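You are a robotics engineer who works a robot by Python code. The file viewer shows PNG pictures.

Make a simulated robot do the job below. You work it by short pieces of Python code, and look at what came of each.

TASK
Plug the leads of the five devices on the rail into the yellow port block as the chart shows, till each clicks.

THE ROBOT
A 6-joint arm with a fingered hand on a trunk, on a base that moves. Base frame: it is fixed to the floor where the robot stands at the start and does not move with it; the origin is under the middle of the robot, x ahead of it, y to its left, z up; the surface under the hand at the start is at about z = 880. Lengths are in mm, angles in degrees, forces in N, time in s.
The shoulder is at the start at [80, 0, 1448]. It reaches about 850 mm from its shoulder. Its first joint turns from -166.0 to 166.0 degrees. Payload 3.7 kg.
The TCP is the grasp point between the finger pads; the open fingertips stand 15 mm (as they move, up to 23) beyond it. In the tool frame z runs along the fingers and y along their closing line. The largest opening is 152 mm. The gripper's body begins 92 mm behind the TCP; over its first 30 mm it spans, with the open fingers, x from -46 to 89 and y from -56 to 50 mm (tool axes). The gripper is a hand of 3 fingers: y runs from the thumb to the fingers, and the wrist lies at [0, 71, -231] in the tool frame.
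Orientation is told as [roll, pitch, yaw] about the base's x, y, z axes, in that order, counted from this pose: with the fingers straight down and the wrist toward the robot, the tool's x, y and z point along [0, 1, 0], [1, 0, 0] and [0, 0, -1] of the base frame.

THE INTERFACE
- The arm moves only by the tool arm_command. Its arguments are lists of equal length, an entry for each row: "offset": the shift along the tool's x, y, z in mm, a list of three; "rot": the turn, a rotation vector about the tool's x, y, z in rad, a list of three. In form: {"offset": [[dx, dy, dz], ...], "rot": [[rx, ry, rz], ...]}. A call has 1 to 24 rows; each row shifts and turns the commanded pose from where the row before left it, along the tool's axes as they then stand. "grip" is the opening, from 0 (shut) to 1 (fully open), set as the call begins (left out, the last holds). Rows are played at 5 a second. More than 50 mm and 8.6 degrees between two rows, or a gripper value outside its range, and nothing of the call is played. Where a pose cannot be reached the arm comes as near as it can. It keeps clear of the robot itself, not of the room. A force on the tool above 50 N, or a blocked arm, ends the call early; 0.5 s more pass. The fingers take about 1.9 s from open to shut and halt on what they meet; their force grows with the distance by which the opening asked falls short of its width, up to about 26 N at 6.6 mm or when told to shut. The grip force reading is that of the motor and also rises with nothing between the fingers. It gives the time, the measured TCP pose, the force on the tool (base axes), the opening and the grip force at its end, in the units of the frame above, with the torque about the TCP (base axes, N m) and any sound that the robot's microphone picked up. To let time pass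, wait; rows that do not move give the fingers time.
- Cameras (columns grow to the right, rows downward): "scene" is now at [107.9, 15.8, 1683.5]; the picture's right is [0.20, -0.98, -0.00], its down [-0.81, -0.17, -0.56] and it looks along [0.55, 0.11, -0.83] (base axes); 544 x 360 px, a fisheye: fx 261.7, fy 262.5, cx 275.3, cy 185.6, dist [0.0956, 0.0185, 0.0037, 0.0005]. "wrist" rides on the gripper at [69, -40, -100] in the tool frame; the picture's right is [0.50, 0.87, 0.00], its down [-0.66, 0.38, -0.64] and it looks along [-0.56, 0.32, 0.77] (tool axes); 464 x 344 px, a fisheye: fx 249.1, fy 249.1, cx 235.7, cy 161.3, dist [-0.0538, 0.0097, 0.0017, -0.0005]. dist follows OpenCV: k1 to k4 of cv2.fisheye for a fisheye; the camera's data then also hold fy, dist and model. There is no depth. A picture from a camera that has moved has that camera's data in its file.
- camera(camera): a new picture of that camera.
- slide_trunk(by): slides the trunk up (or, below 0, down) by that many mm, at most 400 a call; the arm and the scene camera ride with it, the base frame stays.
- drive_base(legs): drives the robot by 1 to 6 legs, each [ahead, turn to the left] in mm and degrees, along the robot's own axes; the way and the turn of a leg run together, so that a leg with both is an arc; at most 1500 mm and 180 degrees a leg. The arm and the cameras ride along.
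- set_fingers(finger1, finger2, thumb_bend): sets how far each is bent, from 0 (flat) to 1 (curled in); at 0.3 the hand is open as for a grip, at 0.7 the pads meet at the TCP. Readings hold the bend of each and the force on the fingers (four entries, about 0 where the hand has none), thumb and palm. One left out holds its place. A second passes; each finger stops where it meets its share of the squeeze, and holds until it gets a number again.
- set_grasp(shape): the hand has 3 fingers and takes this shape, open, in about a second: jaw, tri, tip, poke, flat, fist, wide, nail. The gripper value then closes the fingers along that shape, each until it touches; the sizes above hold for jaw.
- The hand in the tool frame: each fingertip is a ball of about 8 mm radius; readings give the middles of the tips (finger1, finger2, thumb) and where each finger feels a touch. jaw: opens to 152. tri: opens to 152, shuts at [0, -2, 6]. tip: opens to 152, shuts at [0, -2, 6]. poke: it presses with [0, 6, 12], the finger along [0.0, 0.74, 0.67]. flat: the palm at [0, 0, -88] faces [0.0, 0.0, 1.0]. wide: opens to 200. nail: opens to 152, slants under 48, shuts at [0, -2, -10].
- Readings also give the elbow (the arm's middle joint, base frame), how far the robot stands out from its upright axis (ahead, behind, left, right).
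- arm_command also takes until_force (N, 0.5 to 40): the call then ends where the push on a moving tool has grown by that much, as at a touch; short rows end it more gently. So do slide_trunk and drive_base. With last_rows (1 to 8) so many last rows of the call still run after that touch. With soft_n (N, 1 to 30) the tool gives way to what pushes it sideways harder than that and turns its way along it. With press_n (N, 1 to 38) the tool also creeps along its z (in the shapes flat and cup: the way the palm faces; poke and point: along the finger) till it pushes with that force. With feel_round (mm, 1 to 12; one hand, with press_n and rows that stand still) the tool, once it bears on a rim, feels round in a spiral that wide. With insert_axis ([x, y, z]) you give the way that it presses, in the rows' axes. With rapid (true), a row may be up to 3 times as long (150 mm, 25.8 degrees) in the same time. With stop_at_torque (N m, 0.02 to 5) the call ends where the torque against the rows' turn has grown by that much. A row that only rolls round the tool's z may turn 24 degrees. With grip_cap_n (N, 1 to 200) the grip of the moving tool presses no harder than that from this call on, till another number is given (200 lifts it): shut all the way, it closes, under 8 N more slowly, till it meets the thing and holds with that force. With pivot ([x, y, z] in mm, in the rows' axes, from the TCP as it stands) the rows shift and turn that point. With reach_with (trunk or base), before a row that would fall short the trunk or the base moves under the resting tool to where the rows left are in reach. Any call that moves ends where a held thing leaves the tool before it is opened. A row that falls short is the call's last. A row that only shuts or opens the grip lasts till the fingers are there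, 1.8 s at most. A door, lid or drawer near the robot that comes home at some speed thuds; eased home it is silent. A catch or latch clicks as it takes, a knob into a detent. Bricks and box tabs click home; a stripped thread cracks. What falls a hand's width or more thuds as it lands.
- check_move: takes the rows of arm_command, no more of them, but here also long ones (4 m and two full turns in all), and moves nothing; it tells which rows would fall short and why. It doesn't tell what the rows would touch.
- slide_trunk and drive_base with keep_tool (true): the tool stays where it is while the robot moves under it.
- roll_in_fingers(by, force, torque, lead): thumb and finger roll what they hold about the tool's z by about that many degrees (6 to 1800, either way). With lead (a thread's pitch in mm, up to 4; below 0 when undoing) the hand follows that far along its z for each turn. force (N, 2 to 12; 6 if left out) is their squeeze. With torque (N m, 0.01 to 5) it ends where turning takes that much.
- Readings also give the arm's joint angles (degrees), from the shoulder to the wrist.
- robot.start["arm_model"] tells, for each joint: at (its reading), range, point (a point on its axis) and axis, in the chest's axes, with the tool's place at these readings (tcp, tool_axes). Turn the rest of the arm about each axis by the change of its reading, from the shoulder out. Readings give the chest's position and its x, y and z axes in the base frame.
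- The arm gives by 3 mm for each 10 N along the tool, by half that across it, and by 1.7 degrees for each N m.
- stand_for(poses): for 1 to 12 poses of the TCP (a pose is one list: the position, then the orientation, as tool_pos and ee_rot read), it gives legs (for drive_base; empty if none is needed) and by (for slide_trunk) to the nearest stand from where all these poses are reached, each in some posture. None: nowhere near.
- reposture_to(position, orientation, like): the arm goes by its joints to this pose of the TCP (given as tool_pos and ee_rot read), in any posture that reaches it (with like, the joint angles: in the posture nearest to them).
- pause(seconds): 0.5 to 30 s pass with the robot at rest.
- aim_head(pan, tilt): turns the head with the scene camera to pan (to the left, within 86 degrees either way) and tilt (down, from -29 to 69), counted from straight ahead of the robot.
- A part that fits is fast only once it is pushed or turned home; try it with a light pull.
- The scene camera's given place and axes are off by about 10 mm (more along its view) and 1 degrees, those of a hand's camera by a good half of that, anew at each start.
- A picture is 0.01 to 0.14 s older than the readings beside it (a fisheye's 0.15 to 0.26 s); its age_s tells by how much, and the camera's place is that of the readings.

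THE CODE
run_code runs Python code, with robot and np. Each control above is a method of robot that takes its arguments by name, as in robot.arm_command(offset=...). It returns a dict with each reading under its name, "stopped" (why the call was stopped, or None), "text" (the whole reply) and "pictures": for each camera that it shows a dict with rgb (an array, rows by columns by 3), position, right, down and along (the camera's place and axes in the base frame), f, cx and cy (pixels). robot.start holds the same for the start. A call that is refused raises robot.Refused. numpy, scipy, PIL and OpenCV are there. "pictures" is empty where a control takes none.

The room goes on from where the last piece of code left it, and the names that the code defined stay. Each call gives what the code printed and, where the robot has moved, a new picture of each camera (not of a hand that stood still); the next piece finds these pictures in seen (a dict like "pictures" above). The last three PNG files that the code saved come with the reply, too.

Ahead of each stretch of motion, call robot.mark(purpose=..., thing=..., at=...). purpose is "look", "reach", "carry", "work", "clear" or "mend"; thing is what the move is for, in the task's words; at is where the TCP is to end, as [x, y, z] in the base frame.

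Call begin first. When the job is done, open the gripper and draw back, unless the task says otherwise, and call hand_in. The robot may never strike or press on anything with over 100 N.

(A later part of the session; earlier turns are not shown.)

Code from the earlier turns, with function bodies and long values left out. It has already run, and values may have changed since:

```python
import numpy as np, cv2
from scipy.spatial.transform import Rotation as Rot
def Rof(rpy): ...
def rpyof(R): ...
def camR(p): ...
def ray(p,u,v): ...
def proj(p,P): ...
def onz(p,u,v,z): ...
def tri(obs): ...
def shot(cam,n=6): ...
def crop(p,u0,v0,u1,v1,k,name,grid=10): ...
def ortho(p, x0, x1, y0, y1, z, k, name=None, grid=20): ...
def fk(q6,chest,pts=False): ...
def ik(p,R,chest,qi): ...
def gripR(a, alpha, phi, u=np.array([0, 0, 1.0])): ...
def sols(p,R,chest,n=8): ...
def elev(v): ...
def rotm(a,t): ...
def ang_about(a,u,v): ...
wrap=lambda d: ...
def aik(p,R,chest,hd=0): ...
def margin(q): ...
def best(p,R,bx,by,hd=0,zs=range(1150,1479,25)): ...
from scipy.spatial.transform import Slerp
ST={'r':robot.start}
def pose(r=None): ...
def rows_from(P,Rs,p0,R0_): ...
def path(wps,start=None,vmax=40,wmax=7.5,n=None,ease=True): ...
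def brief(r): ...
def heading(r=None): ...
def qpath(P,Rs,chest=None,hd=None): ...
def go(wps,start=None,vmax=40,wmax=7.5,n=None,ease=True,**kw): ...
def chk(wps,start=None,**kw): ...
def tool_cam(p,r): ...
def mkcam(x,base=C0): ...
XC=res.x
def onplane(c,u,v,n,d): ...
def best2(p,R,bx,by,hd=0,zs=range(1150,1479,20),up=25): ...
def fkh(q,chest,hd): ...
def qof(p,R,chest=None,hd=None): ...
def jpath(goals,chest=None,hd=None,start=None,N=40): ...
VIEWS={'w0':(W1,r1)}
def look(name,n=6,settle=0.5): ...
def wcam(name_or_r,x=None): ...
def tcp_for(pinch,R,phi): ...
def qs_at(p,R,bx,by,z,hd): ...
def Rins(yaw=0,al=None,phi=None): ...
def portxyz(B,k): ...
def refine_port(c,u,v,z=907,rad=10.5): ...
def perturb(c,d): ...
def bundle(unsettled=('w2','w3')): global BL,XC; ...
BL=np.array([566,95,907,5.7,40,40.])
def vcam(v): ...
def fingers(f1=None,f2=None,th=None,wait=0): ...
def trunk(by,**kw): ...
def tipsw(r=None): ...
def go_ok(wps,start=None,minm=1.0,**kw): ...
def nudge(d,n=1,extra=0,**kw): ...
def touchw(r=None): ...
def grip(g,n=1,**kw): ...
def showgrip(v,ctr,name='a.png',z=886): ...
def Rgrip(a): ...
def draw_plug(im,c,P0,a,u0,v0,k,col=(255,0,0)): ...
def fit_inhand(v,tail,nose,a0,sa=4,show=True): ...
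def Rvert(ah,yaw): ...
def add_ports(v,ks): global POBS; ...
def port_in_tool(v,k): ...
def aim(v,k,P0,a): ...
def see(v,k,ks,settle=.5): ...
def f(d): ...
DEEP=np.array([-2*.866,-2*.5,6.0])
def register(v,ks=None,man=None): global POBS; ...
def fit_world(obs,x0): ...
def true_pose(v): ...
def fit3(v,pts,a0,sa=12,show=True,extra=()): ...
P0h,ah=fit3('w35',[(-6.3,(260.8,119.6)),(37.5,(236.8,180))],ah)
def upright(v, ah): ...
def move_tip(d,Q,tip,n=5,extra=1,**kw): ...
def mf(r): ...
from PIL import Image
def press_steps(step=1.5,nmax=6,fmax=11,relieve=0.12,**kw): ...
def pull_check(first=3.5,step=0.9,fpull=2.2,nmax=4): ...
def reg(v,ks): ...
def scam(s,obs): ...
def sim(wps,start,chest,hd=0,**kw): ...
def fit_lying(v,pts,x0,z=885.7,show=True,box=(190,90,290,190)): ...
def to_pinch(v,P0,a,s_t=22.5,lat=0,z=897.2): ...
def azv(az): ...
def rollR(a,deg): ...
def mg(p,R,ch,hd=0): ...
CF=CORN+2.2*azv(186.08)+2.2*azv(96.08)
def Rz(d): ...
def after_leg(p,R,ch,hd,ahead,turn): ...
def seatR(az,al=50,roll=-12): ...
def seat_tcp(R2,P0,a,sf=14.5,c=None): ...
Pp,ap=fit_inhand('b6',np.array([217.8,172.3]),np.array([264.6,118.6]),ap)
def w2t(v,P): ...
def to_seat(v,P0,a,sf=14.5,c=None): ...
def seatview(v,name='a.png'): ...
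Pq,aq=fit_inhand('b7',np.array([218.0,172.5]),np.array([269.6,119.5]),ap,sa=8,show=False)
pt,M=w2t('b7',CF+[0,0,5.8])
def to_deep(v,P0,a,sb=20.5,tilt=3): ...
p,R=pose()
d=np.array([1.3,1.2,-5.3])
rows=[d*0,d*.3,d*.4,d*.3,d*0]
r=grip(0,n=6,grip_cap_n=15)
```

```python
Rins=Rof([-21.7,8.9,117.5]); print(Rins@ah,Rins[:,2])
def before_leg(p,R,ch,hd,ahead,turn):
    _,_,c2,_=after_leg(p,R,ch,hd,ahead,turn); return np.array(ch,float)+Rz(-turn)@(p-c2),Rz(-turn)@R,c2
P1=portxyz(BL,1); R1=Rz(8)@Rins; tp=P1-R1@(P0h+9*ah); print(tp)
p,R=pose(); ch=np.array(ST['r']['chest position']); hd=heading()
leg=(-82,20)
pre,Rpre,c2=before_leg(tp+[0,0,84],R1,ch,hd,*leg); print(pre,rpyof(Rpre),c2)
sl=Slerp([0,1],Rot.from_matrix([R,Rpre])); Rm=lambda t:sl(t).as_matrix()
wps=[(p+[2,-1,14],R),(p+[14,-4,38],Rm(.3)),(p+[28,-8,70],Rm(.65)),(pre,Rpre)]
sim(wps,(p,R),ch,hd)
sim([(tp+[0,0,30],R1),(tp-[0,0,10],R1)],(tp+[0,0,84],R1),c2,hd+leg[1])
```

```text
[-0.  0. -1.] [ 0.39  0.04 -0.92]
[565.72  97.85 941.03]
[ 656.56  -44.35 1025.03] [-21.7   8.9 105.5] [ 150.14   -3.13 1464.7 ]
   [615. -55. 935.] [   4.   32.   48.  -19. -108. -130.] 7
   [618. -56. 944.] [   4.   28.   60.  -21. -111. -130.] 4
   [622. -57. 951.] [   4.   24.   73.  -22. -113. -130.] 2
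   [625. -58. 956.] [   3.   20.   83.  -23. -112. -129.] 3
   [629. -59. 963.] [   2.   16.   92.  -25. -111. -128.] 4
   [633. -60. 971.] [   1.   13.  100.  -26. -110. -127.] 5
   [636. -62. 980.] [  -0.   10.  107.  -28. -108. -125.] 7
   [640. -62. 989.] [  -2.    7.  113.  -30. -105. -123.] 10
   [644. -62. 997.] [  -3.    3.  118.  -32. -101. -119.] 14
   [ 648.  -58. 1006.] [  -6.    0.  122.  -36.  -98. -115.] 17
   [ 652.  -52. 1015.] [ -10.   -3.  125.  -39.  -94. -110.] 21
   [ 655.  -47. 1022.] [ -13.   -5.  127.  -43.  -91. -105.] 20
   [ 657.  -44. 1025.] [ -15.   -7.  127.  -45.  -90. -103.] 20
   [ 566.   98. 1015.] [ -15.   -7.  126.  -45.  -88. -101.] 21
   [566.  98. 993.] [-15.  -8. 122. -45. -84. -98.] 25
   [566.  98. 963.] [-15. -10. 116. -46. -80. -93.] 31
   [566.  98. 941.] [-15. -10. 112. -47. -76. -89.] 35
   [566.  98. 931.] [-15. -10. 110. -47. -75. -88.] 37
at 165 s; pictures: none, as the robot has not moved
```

```python
robot.mark(purpose='carry',thing='index eye plug (blue) to port 1',at=[566,98,945])
wps=[(p+[2,-1,12],R),(p+[16,-4,32],Rm(.3)),(p+[30,-8,68],Rm(.65)),(pre,Rpre)]
go_ok(wps)
assert min(ST['r']['finger forces'][i] for i in (0,1,4))>4
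r=robot.drive_base(legs=[list(leg)]); ST['r']=r; brief(r)
w=look('b10',settle=.7); brief(ST['r'])
crop(w,150,40,390,280,5,'a.png',10); s=shot('scene'); crop(s,200,150,440,330,4,'b.png',20);
```

```text
t 168.2 stop None pos [657.1, -43.4, 1025.9] rpy [-21.9, 9.3, 105.7] F [0.4, -0.7, -0.5] T [-0.01, 0.04, 0.0]
   q [-15.4, -6.9, 0.0, 127.3, -45.7, -89.4, -102.5] chest [232.2, 1.8, 1465.5] bend [0.69, 0.68, 0.67] ff [5.1, 11.4, 0.0, 0.1, 8.9, 0.0] tips [[10.4, 6.2, 3.9], [-11.0, 5.9, 5.2], [-0.7, -12.2, 4.5]]
   extra {'touch': [[5.7, 4.4, 8.5], [-6.6, 3.3, 5.7], [-1.9, -6.7, 2.9]], "joints allow a turn about the tool's z of": [30.0, -60.0]}
t 170.4 stop None pos [565.3, 95.7, 1025.9] rpy [-21.8, 9.3, 125.4] F [0.2, 0.1, 0.1] T [0.03, 0.02, -0.01]
   q [-15.4, -6.8, 0.0, 127.3, -45.7, -89.5, -102.6] chest [150.6, -3.8, 1464.9] bend [0.69, 0.68, 0.68] ff [4.7, 11.9, 0.0, 0.0, 10.0, 0.0] tips [[9.9, 6.2, 4.8], [-11.0, 5.9, 5.2], [0.4, -11.9, 6.7]]
   extra {'touch': [[5.5, 3.0, 7.6], [-7.5, 3.8, 5.0], [-1.8, -6.8, 5.2]]}
t 171.1 stop None pos [565.5, 95.8, 1025.8] rpy [-21.8, 9.3, 125.4] F [0.7, -0.3, 0.4] T [0.03, 0.01, 0.0]
   q [-15.4, -6.8, 0.0, 127.3, -45.7, -89.5, -102.6] chest [150.8, -3.8, 1464.9] bend [0.69, 0.68, 0.68] ff [4.6, 11.8, 0.1, 0.0, 9.9, 0.0] tips [[9.9, 6.2, 4.8], [-11.0, 5.9, 5.2], [0.4, -11.9, 6.7]]
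   extra {'mean force': [-0.07, -0.35, -0.42], 'touch': [[6.3, 3.1, 8.6], [-7.0, 3.5, 5.7], [-1.0, -6.2, 5.4]]}
at 171 s; pictures: scene, wrist, a.png, b.png
```

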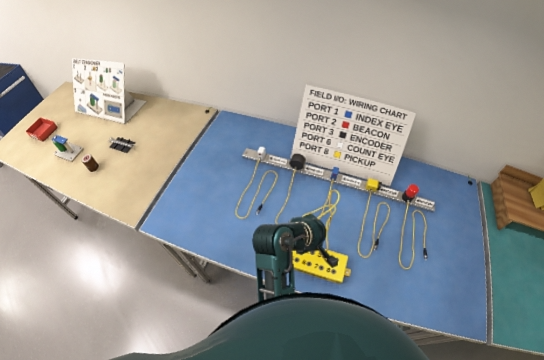

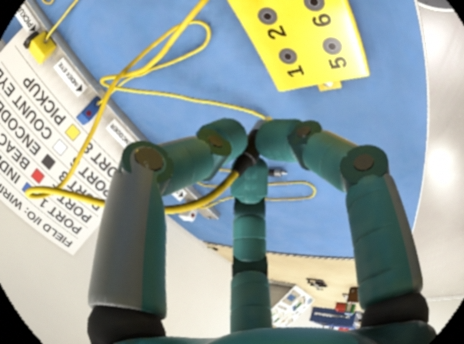

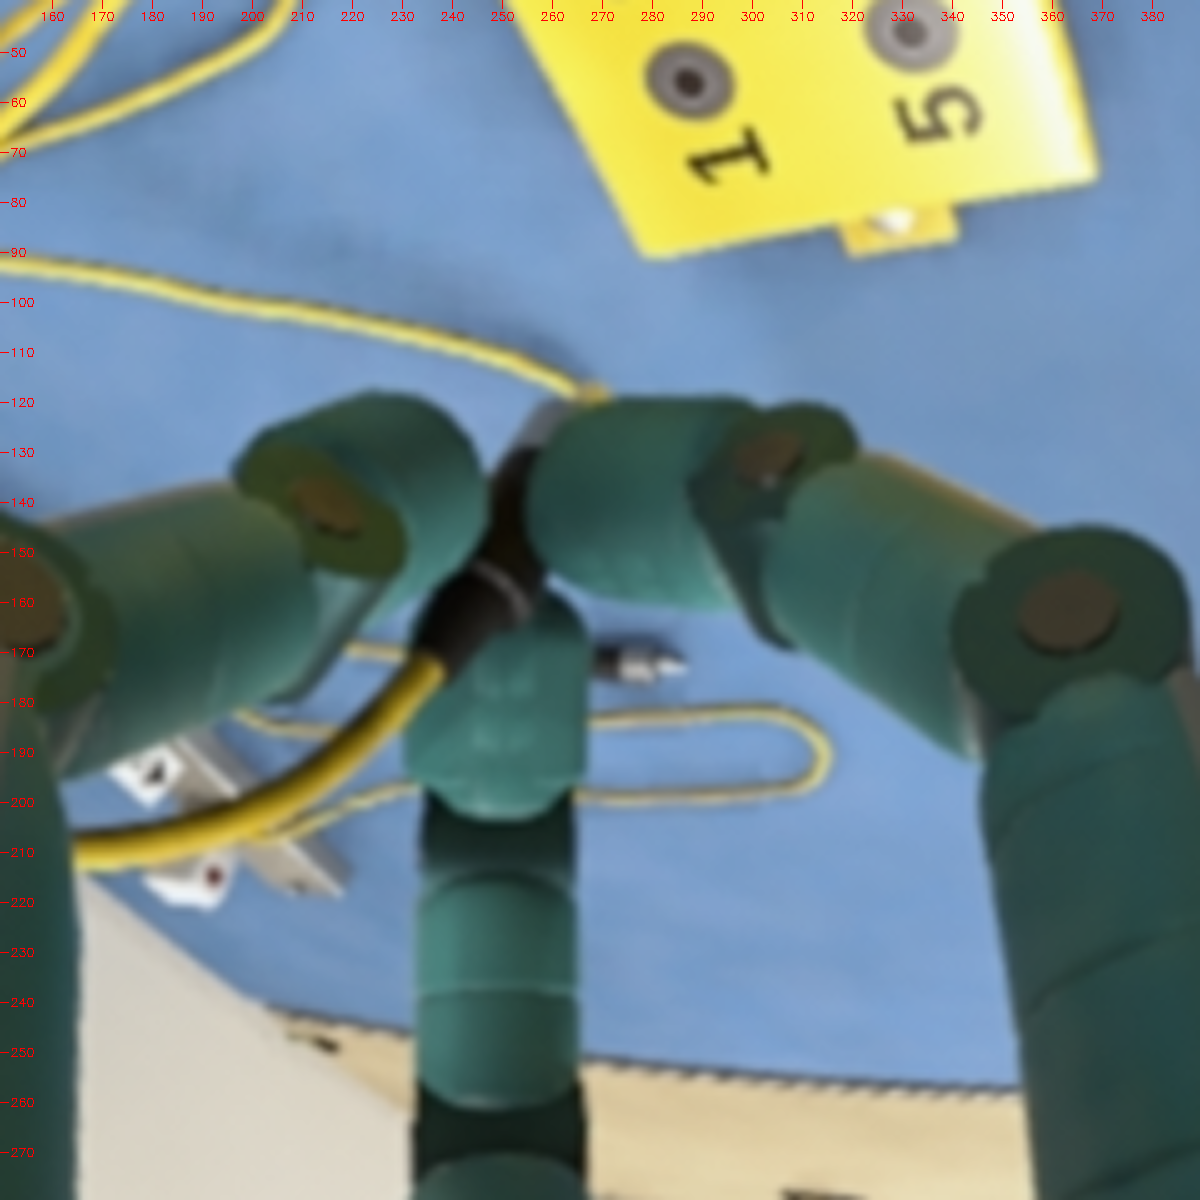

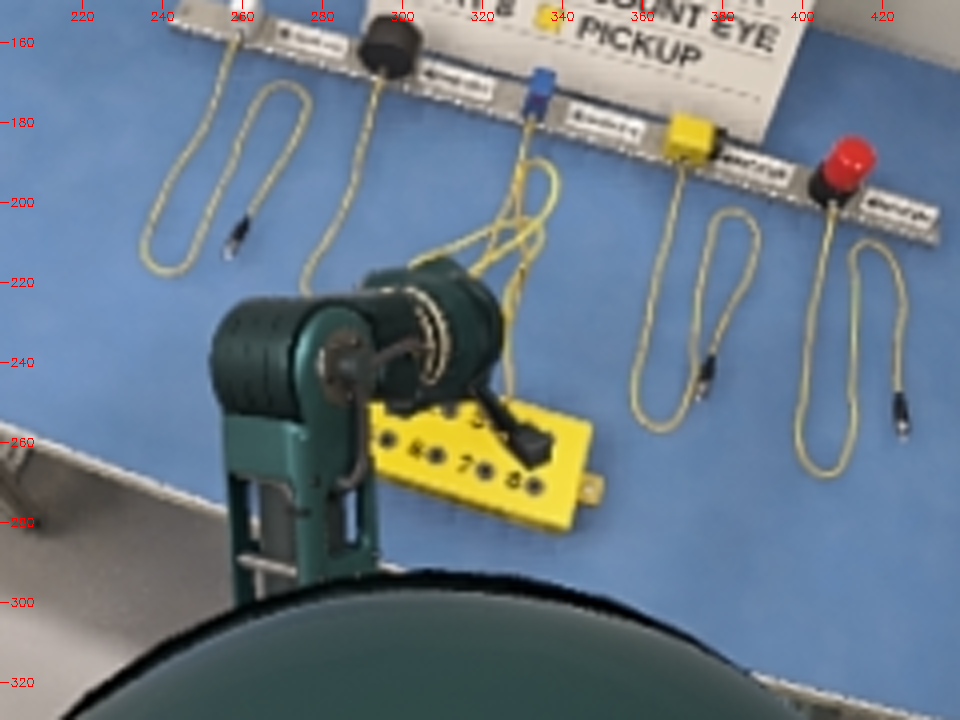

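```python
reg('b10',[1,2,5])
print(VIEWS['b10'][1]['touch'])
Pb,abh=fit3('b10',[(37.5,np.array([235.2,173.0])),(27.5,np.array([247.5,158.8])),(-6.3,np.array([268.0,122]))],ah,sa=12)
g=(np.clip(VIEWS['b10'][0]['rgb']/255.,0,1)**.6*255).astype(np.uint8); crop(dict(rgb=g),220,105,290,185,14,'b.png',5);
```

```text
b10 1 [287.48  55.85] [-0.17 -0.24] 7.69
b10 2 [267.06  15.73] [-0.22 -0.71] 7.75
b10 5 [332.31  45.55] [ 0.84 -0.22] 7.73
VD [ 0.5   0.69 -1.15  0.01 -0.02  0.02]
[[6.3, 3.1, 8.6], [-7.0, 3.5, 5.7], [-1.0, -6.2, 5.4]]
nut front [ 6.1   7.12 23.98] axis [0.34 0.31 0.89] alpha 62.7 dev [3.38 8.26] sd [0.42 0.39 0.55 0.95 0.89] 
res [ 2.04 -0.59 -3.36  0.32  0.51 -0.2   0.45  1.4   1.41 -0.44 -0.58  1.03  0.28  0.69] 
tips at [np.float64(16.0), np.float64(22.9), np.float64(23.1)] dist [np.float64(11.2), np.float64(11.1), np.float64(12.5)] tip [ 9.16  9.89 31.97]
at 171 s; pictures: a.png, b.png
```

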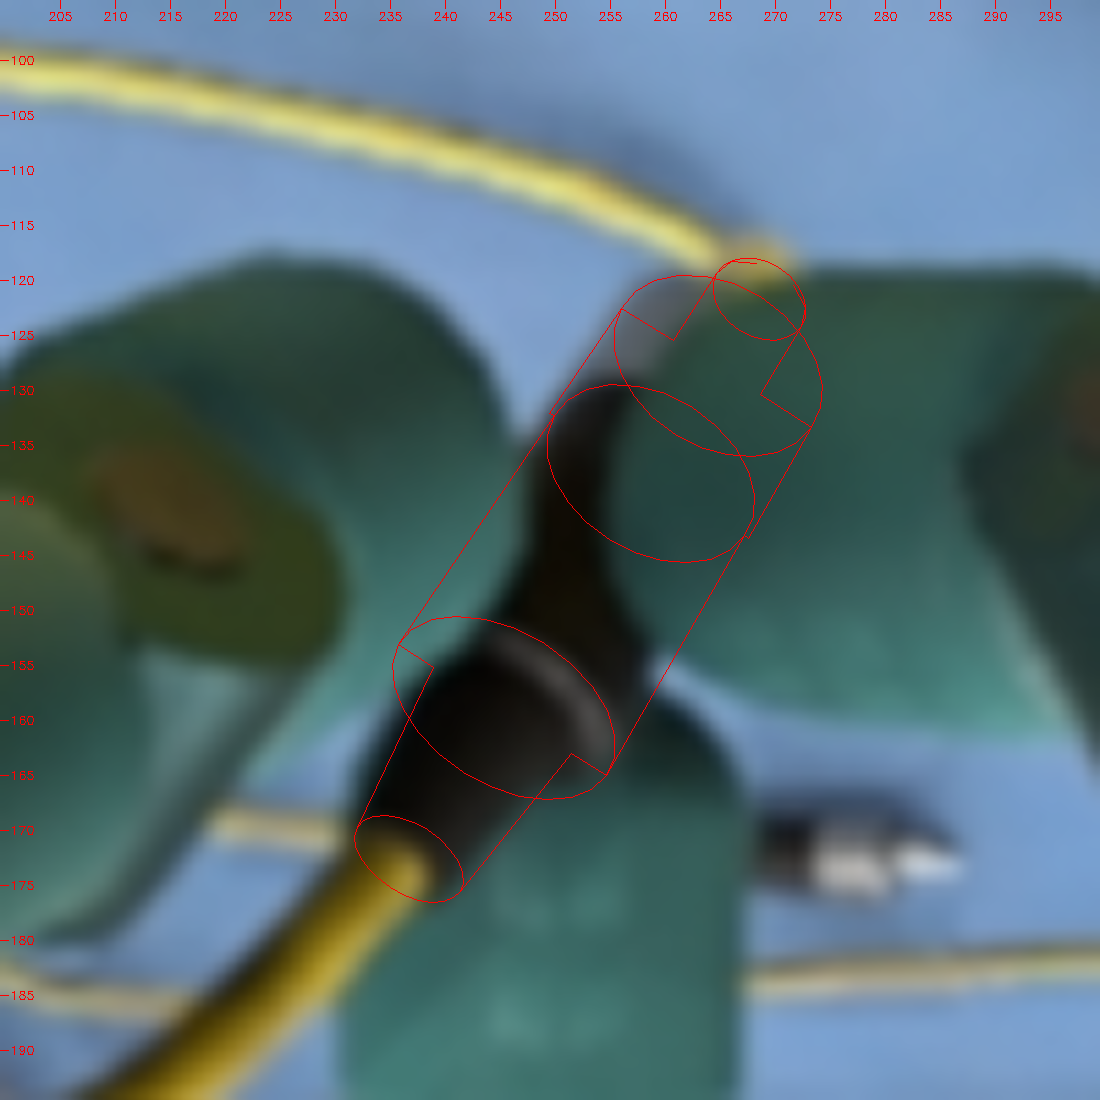

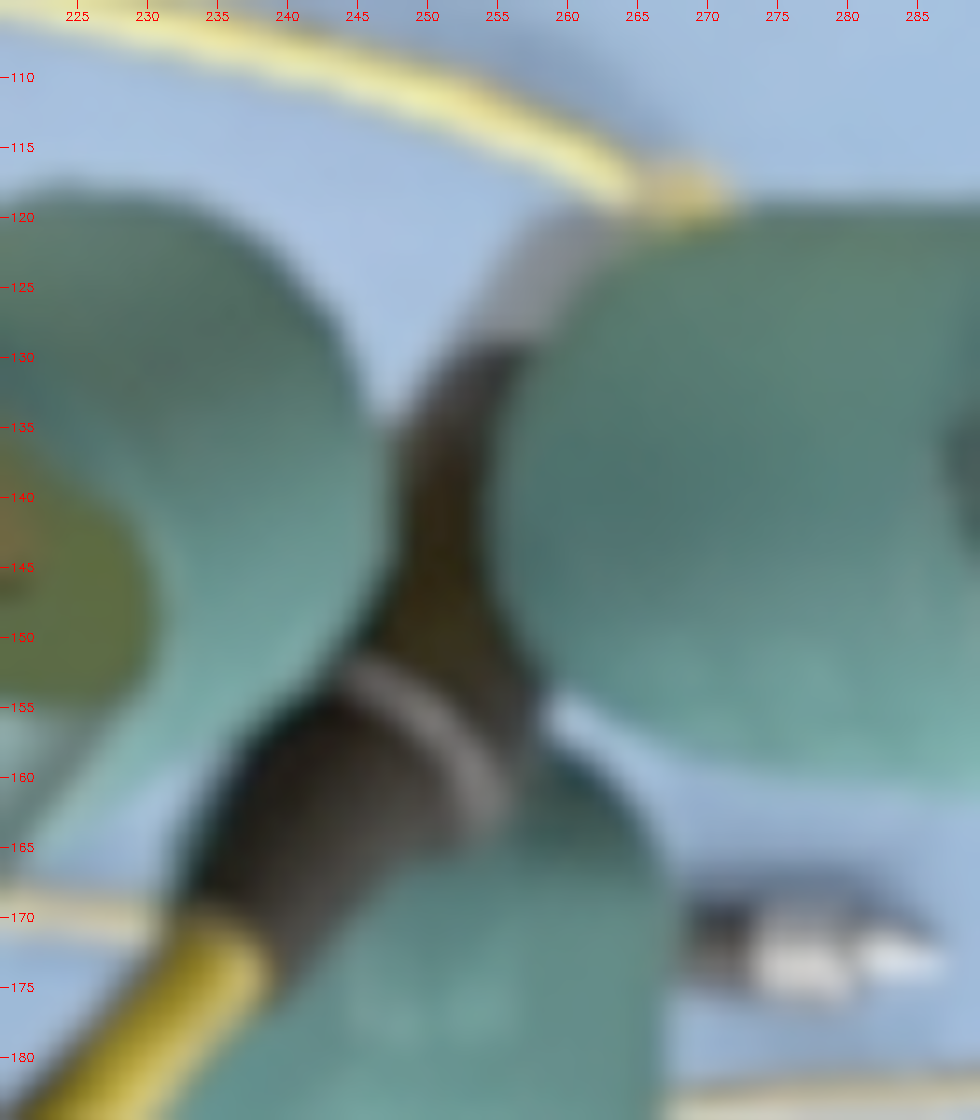

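```python
Pb,abh=fit3('b10',[(37.5,np.array([236.0,173.0])),(27.5,np.array([245.4,158.6])),(-6.3,np.array([268.0,120.4]))],ah,sa=12)
aim('b10',1,Pb,abh)
# same fit on the first plug, seated, as a check of the method
Pk,ak=fit3('p3c',[(37.5,np.array([239.0,180.5])),(27.5,np.array([245.3,164.3]))],ah,sa=12,show=False); aim('p3c',3,Pk,ak)
```

```text
nut front [ 6.66  6.5  24.19] axis [0.37 0.29 0.88] alpha 62.1 dev [4.26 6.51] sd [0.43 0.39 0.54 0.96 0.9 ] 
res [ 0.38 -0.39 -0.94  0.25  0.02 -0.18  0.48  1.41  1.11 -0.23 -0.56  0.79  0.36  0.54] 
tips at [np.float64(16.0), np.float64(23.5), np.float64(23.1)] dist [np.float64(11.4), np.float64(11.1), np.float64(12.3)] tip [ 9.97  9.1  32.14]
port - tip (world) [  1.95  -2.89 -79.97] plug axis (world) [-0.09  0.1  -0.99] tilt 7.471782744819567
nut front [ 6.62  1.97 21.72] axis [0.39 0.11 0.91] alpha 66.0 dev [-0.09 -3.15] sd [1.87 1.29 0.57 3.57 4.84] 
res [ 0.23  0.15 -0.62 -0.29  0.7   0.51  1.23 -0.59  0.35  0.25 -0.01 -0.26] 
tips at [np.float64(13.3), np.float64(21.2), np.float64(20.7)] dist [np.float64(10.6), np.float64(11.5), np.float64(11.4)] tip [10.15  2.95 29.94]
port - tip (world) [1.23 1.72 9.19] plug axis (world) [ 0.   -0.05 -1.  ] tilt 2.9451985001760623
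at 171 s; pictures: a.png
```

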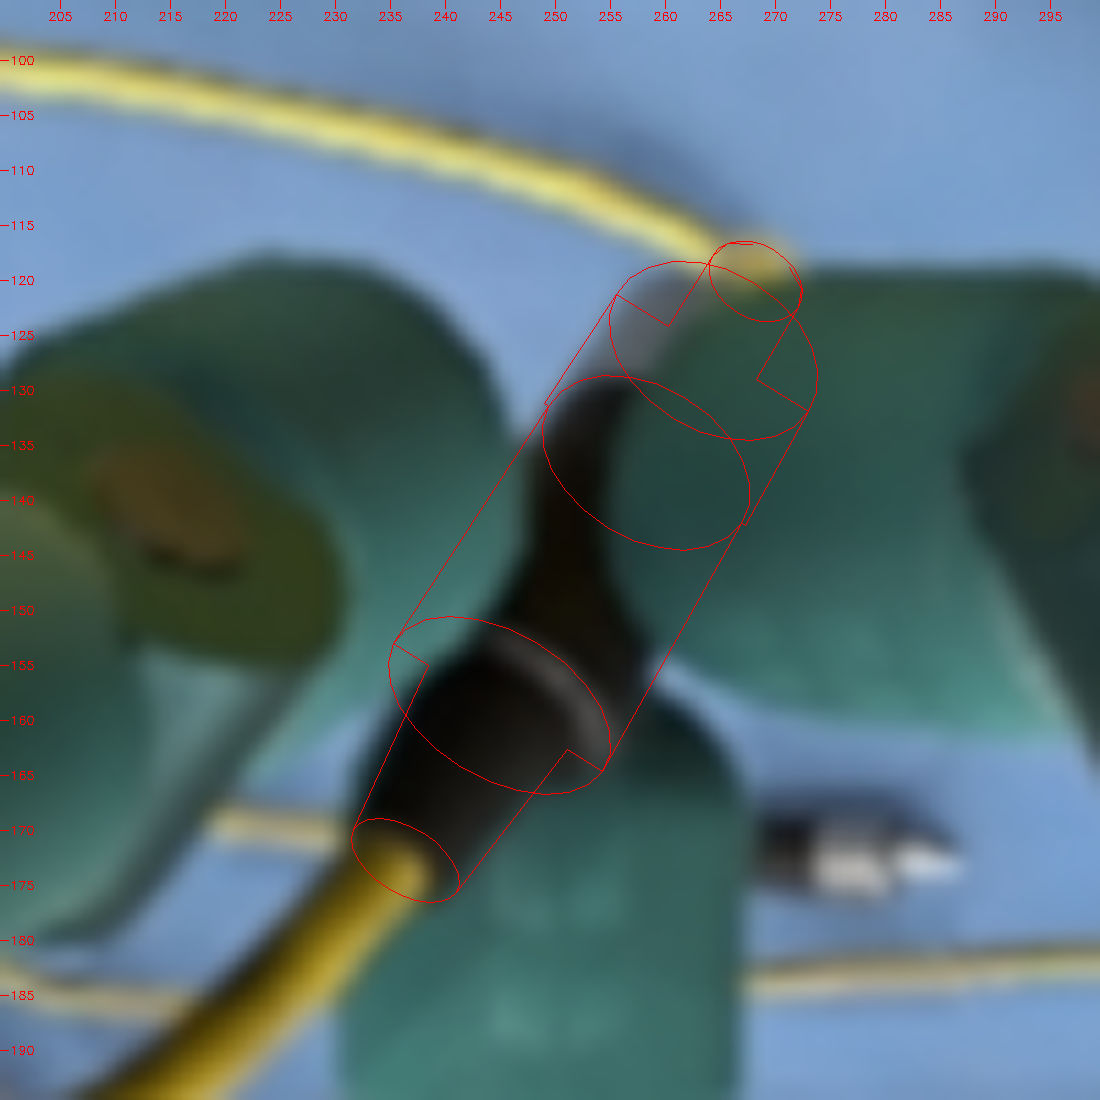

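```python
def tip_target(d,Q,tip):
    p,R=pose(); R2=Q@R; return p+R@tip+np.array(d)-R2@tip,R2
d,aw=aim('b10',1,Pb,abh); Q=upright('b10',abh); tipb=Pb+9*abh
tg=tip_target(d+[0,0,5.5],Q,tipb); print(tg[0],rpyof(tg[1]))
mid=tip_target(d*[1,1,.6],Q,tipb)
chk([mid,tg],vmax=18); sim([mid,tg],pose(),ST['r']['chest position'],heading(),vmax=18)
```

```text
port - tip (world) [  1.95  -2.89 -79.97] plug axis (world) [-0.09  0.1  -0.99] tilt 7.471782744819567
[564.46  96.34 951.46] [-22.58  16.78 125.22]
7 every row is in reach
fingertips at the last pose, as now bent (base frame): [[557.0, 96.0, 941.0], [572.0, 109.0, 948.0], [574.0, 88.0, 949.0]]
   [ 565.   96. 1021.] [ -16.   -7.  127.  -47.  -89. -101.] 20
   [ 565.   96. 1010.] [-18.  -8. 124. -49. -87. -98.] 23
   [565.  96. 996.] [-19. -10. 121. -52. -84. -94.] 26
   [564.  96. 981.] [-21. -10. 118. -55. -82. -90.] 29
   [564.  96. 967.] [-22. -11. 114. -56. -80. -87.] 33
   [564.  96. 956.] [-22. -11. 112. -57. -79. -85.] 35
   [564.  96. 951.] [-22. -11. 111. -57. -79. -84.] 36
at 171 s; pictures: scene, wrist
```

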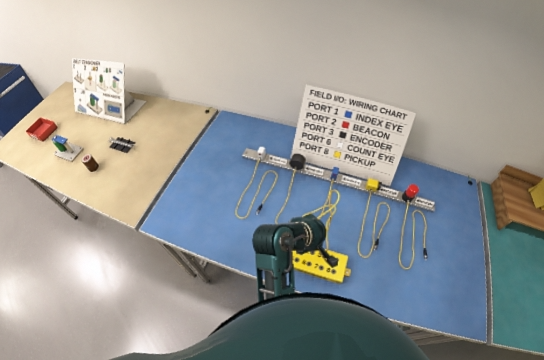

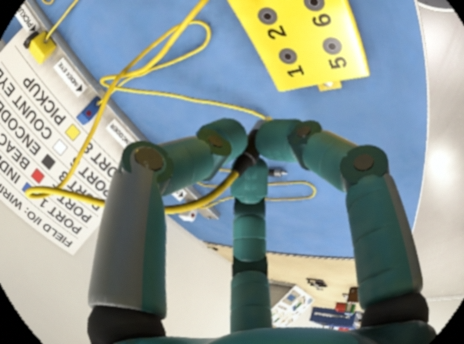

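```python
go_ok([mid,tg],vmax=18)
w=see('b11',1,[2,5,6,7]); aim('b11',1,Pb,abh)
im=crop(w,215,95,300,195,11,None,5); draw_plug(im,mkcam(XC),Pb,abh,215,95,11); Image.fromarray(im).save('a.png')
```

```text
t 173.0 stop None pos [565.2, 97.4, 950.2] rpy [-22.4, 16.9, 125.1] F [-0.9, 0.7, -0.6] T [0.02, -0.03, -0.03]
   q [-21.8, -10.9, 0.0, 110.9, -57.0, -78.7, -83.6] chest [150.6, -3.8, 1464.9] bend [0.69, 0.68, 0.67] ff [4.4, 12.0, 0.1, 0.0, 10.7, 0.0] tips [[9.9, 6.2, 4.8], [-11.0, 5.9, 5.2], [0.4, -11.9, 6.7]]
   extra {'touch': [[5.5, 3.0, 7.3], [-6.7, 2.9, 5.5], [-0.4, -7.0, 4.4]], "joints allow a turn about the tool's z of": [60.0, -60.0]}
t 173.5 stop None pos [565.1, 97.3, 950.3] rpy [-22.4, 16.9, 125.1] F [-0.1, -0.5, -0.3] T [0.06, 0.0, 0.0]
   q [-21.8, -10.9, 0.0, 110.9, -57.0, -78.8, -83.6] chest [150.5, -3.8, 1464.9] bend [0.69, 0.68, 0.67] ff [4.4, 12.0, 0.1, 0.0, 10.7, 0.0] tips [[9.9, 6.2, 4.8], [-11.0, 5.9, 5.2], [0.4, -11.9, 6.7]]
   extra {'mean force': [-0.04, -0.42, 0.01], 'touch': [[4.8, 3.5, 6.9], [-6.8, 3.8, 5.1], [-1.1, -6.0, 3.9]]}
b11 2 [245.31  57.29] [-0.12  0.59] 7.99
b11 5 [333.41 106.27] [-0.14  1.1 ] 7.86
b11 6 [310.75  39.94] [0.05 0.8 ] 8.0
code24:12: RuntimeWarning: invalid value encountered in divide
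  bg=np.median(yel[(rr>9.5)&(rr<10.5)]); m=np.clip((.75*bg-yel)/(.5*bg),0,1)*(rr<rad)
b11 7 [nan nan] [nan nan] nan
VD [ 0.02 -0.25 -0.46 -0.04 -0.01  0.05]
port - tip (world) [-0.08  0.19 -4.93] plug axis (world) [-0. -0. -1.] tilt nan
at 173 s; pictures: scene, wrist, b.png, a.png
```

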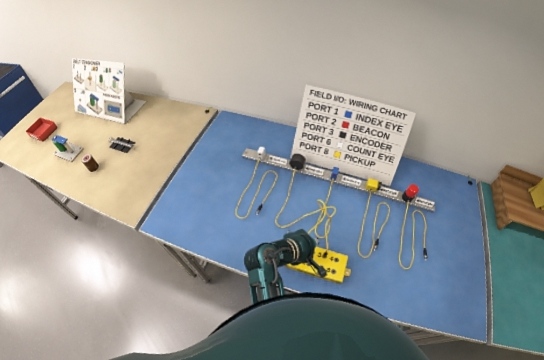

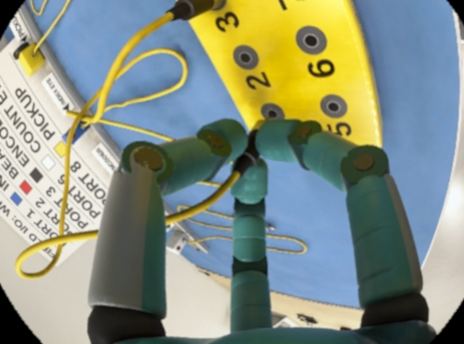

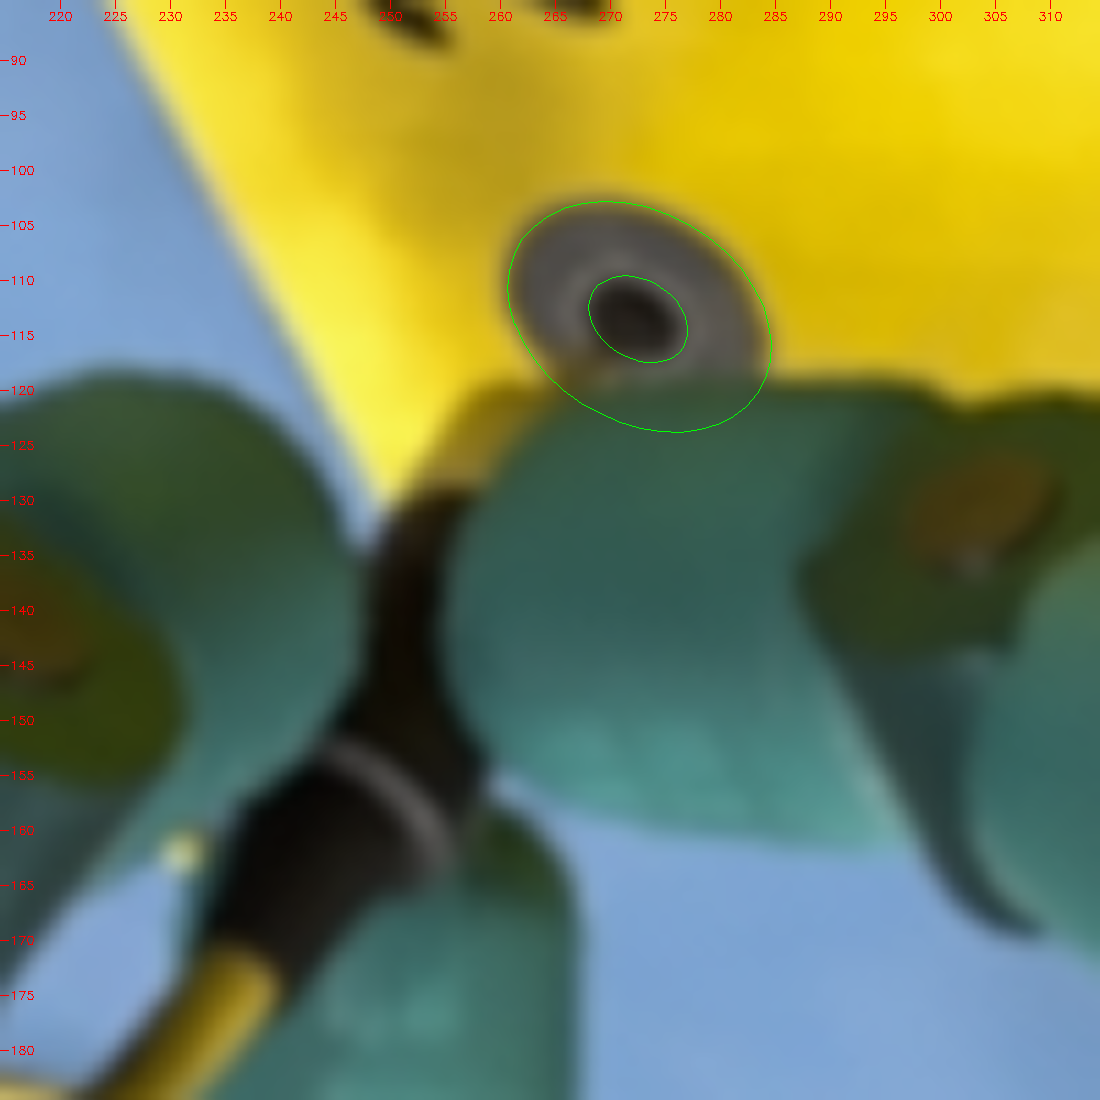

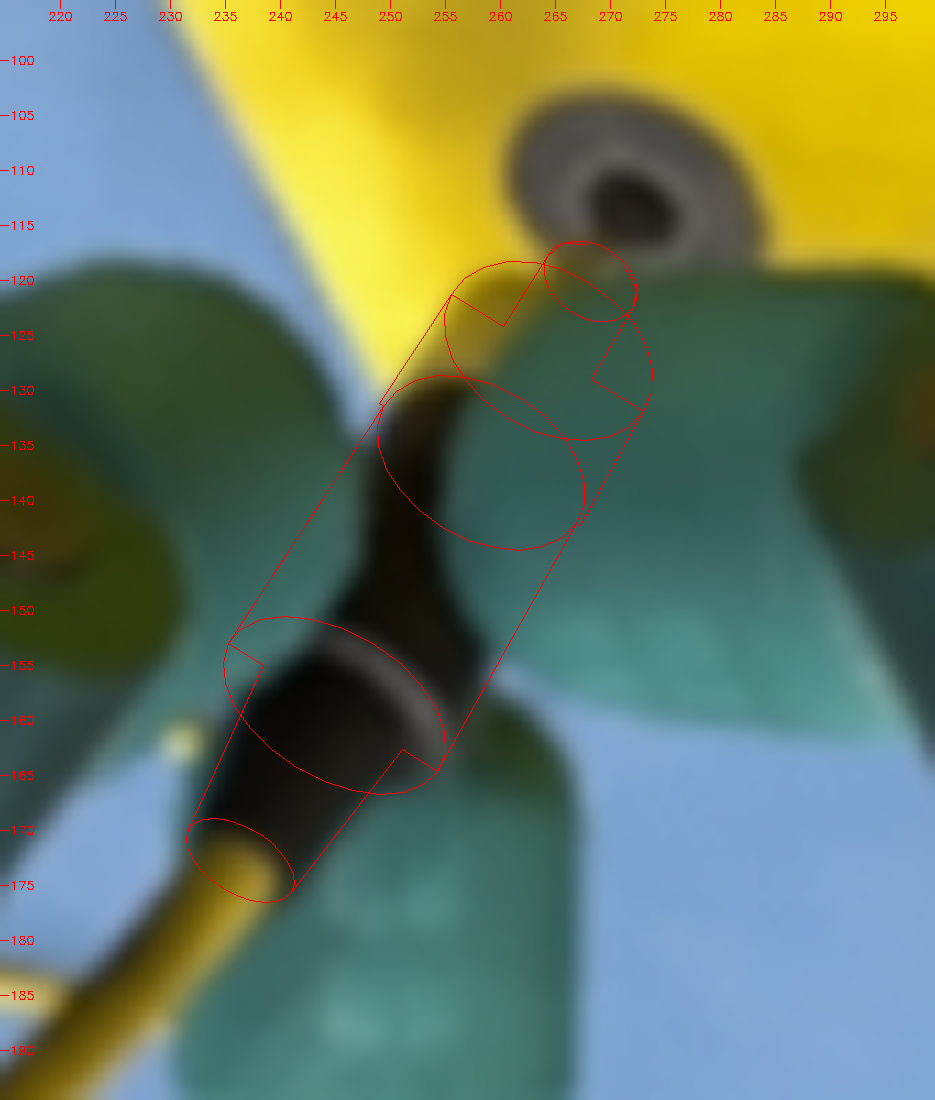

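```python
robot.mark(purpose='work',thing='index eye plug into port 1',at=[565,97,936])
r=nudge([-0.2,0.2,-7.2],n=4,extra=1)
w=see('b12',1,[2,5,6],settle=0); aim('b12',1,Pb,abh)
im1=crop(VIEWS['b11'][0],220,95,295,190,9,None,5); im2=crop(w,220,95,295,190,9,None,5)
Image.fromarray(np.hstack([im1,im2])).save('a.png')
```

```text
t 175.0 stop None pos [564.4, 97.0, 945.1] rpy [-22.4, 16.9, 125.1] F [-0.5, 0.0, 2.4] T [0.03, -0.01, 0.0]
   q [-21.8, -11.0, 0.0, 109.6, -57.2, -78.0, -82.4] chest [150.5, -3.3, 1466.4] bend [0.69, 0.69, 0.67] ff [7.2, 15.2, 0.0, 0.0, 13.3, 0.0] tips [[10.3, 5.3, 3.7], [-11.0, 5.9, 5.2], [0.1, -11.8, 4.8]]
   extra {'touch': [[6.1, 4.5, 9.5], [-7.1, 4.0, 4.9], [-1.0, -7.3, 4.1]], "joints allow a turn about the tool's z of": [70.0, -60.0]}
t 175.0 stop None pos [564.4, 97.0, 945.1] rpy [-22.4, 16.9, 125.1] F [-0.5, 0.0, 2.4] T [0.03, -0.01, 0.0]
   q [-21.8, -11.0, 0.0, 109.6, -57.2, -78.0, -82.4] chest [150.5, -3.3, 1466.4] bend [0.69, 0.69, 0.67] ff [7.2, 15.2, 0.0, 0.0, 13.3, 0.0] tips [[10.3, 5.3, 3.7], [-11.0, 5.9, 5.2], [0.1, -11.8, 4.8]]
   extra {'touch': [[6.1, 4.5, 9.5], [-7.1, 4.0, 4.9], [-1.0, -7.3, 4.1]], "joints allow a turn about the tool's z of": [70.0, -60.0]}
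b12 2 [240.3   62.01] [-0.39  1.12] 8.06
b12 5 [331.23 112.82] [0.13 2.19] 7.94
b12 6 [307.63  44.32] [0.18 1.4 ] 8.11
VD [ 0.26 -0.26 -1.27 -0.07 -0.02  0.06]
port - tip (world) [0.37 0.55 1.12] plug axis (world) [-0. -0. -1.] tilt nan
at 175 s; pictures: scene, wrist, b.png, a.png
```

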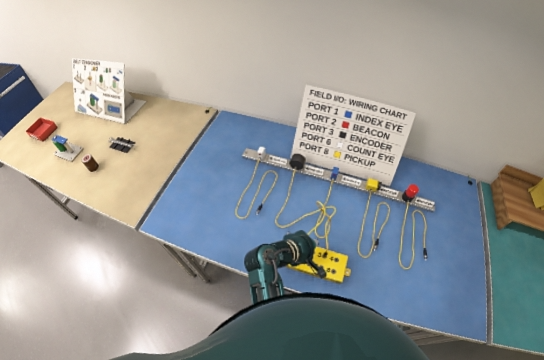

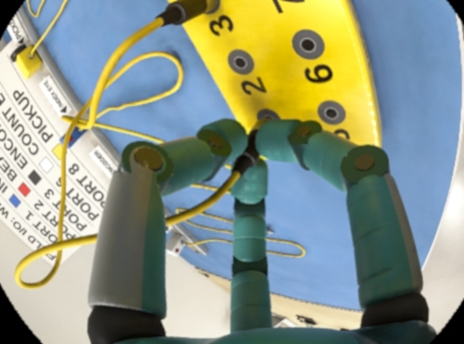

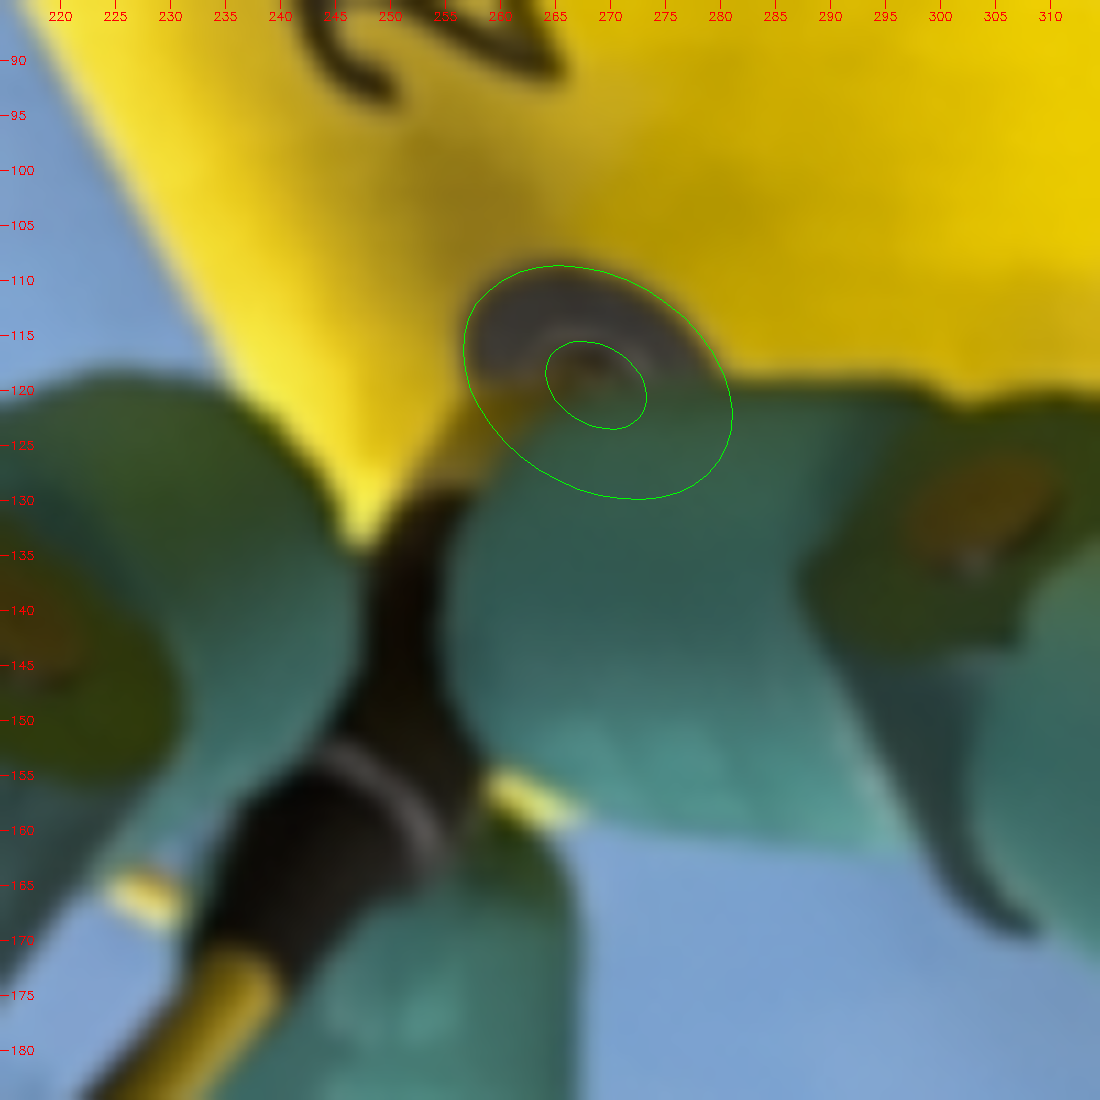

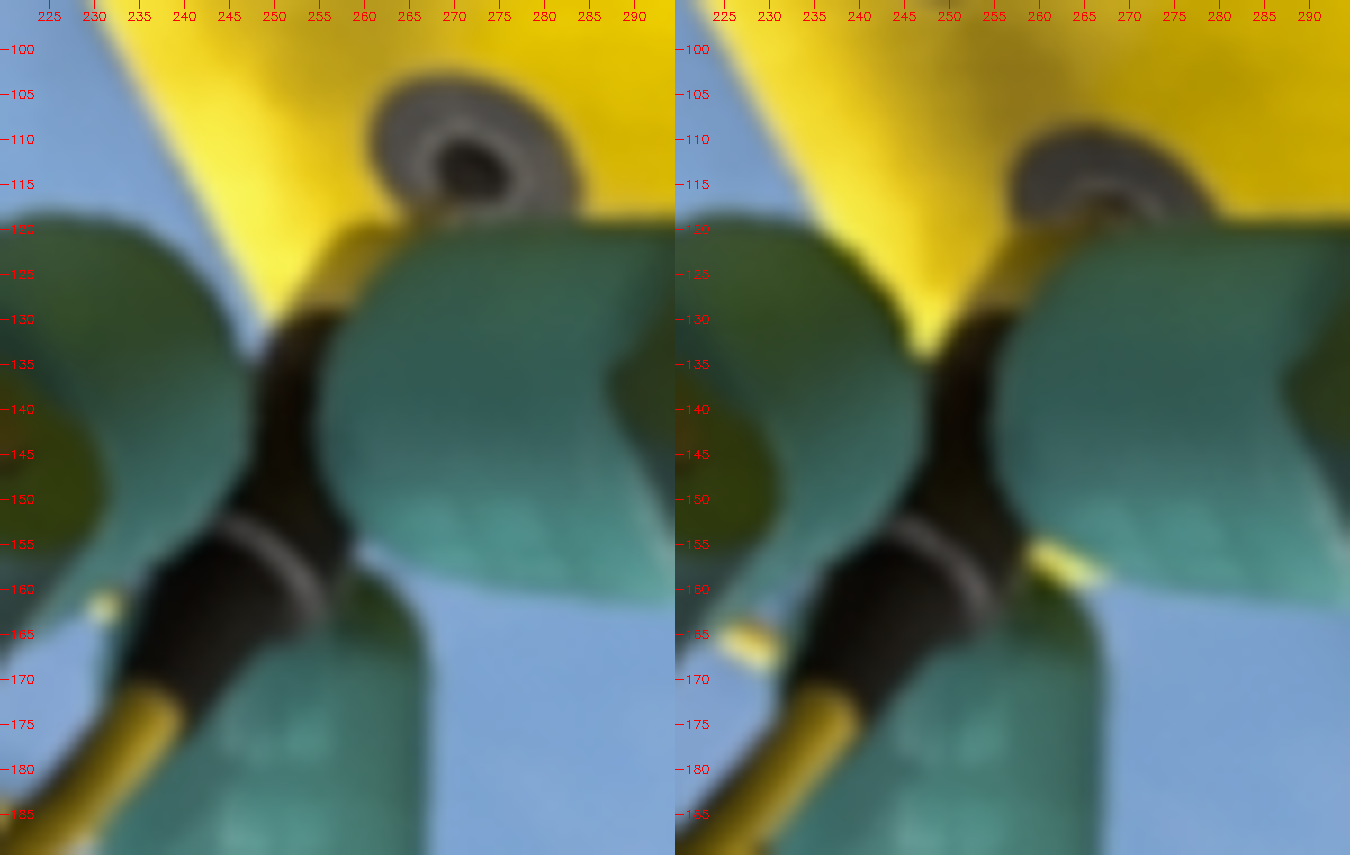

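```python
def press(plan=((4.5,3,9.5),(4.5,3,14),(3.2,2,19)),cap=20,relieve=.12):
    heard=[]
    for i,(dz,n,fmax) in enumerate(plan):
        p,R=pose(); F=np.array(ST['r']['wrist_force']); d=np.array([F[0]*relieve,F[1]*relieve,-dz])
        r=robot.arm_command(offset=[(R.T@d/n).tolist()]*n,rot=[[0,0,0]]*n,grip_cap_n=cap); ST['r']=r
        print(i,'t',r['time_s'],'pos',r['tool_pos'],'F',r['wrist_force'],'ff',r['finger forces'],'open',r['opening'],r['stopped'],'heard',r.get('heard'))
        if r.get('heard'): heard.append(r['heard'])
        F=r['wrist_force']
        if F[2]>fmax or np.hypot(F[0],F[1])>6 or r['stopped'] or r['finger_force']<4: break
    return heard
print(press())
w=see('b13',1,[2,5,6],settle=0); aim('b13',1,Pb,abh)
im1=crop(VIEWS['b12'][0],220,95,295,190,9,None,5); im2=crop(w,220,95,295,190,9,None,5)
Image.fromarray(np.hstack([im1,im2])).save('a.png')
```

```text
0 t 176.1 pos [563.6, 96.5, 941.0] F [-2.0, 0.0, 7.0] ff [12.6, 20.1, 0.0, 0.0, 18.7, 0.0] open 12.8 None heard None
1 t 177.2 pos [562.6, 96.3, 939.4] F [-3.1, -1.1, 10.9] ff [14.9, 20.6, 0.1, 0.0, 19.2, 0.0] open 12.7 None heard None
2 t 178.1 pos [563.6, 98.0, 936.3] F [-2.1, -1.2, 10.5] ff [12.8, 20.5, 0.1, 0.0, 19.1, 0.0] open 12.5 None heard snap
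['snap']
t 178.1 stop None pos [563.6, 98.0, 936.3] rpy [-22.6, 16.9, 125.1] F [-2.1, -1.2, 10.5] T [-0.01, 0.02, 0.02]
   q [-22.1, -11.1, 0.0, 107.6, -57.9, -77.0, -80.3] chest [149.0, -3.0, 1465.2] bend [0.7, 0.69, 0.67] ff [12.8, 20.5, 0.1, 0.0, 19.1, 0.0] tips [[10.3, 5.3, 3.7], [-9.9, 5.6, 5.1], [-0.4, -11.0, 4.7]]
   extra {'touch': [[5.7, 4.1, 9.3], [-6.8, 3.2, 3.5], [-0.7, -7.0, 3.8]], "joints allow a turn about the tool's z of": [70.0, -60.0], 'heard': 'snap'}
b13 2 [231.21  68.72] [-0.54  2.77] 8.04
b13 5 [324.71 124.86] [-2.18  6.55] 8.27
b13 6 [301.16  50.65] [-0.27  3.64] 8.15
VD [-0.16 -0.93 -2.18 -0.38 -0.2   0.42]
port - tip (world) [ 1.64  0.32 11.02] plug axis (world) [ 0.   -0.01 -1.  ] tilt nan
at 178 s; pictures: scene, wrist, b.png, a.png
```

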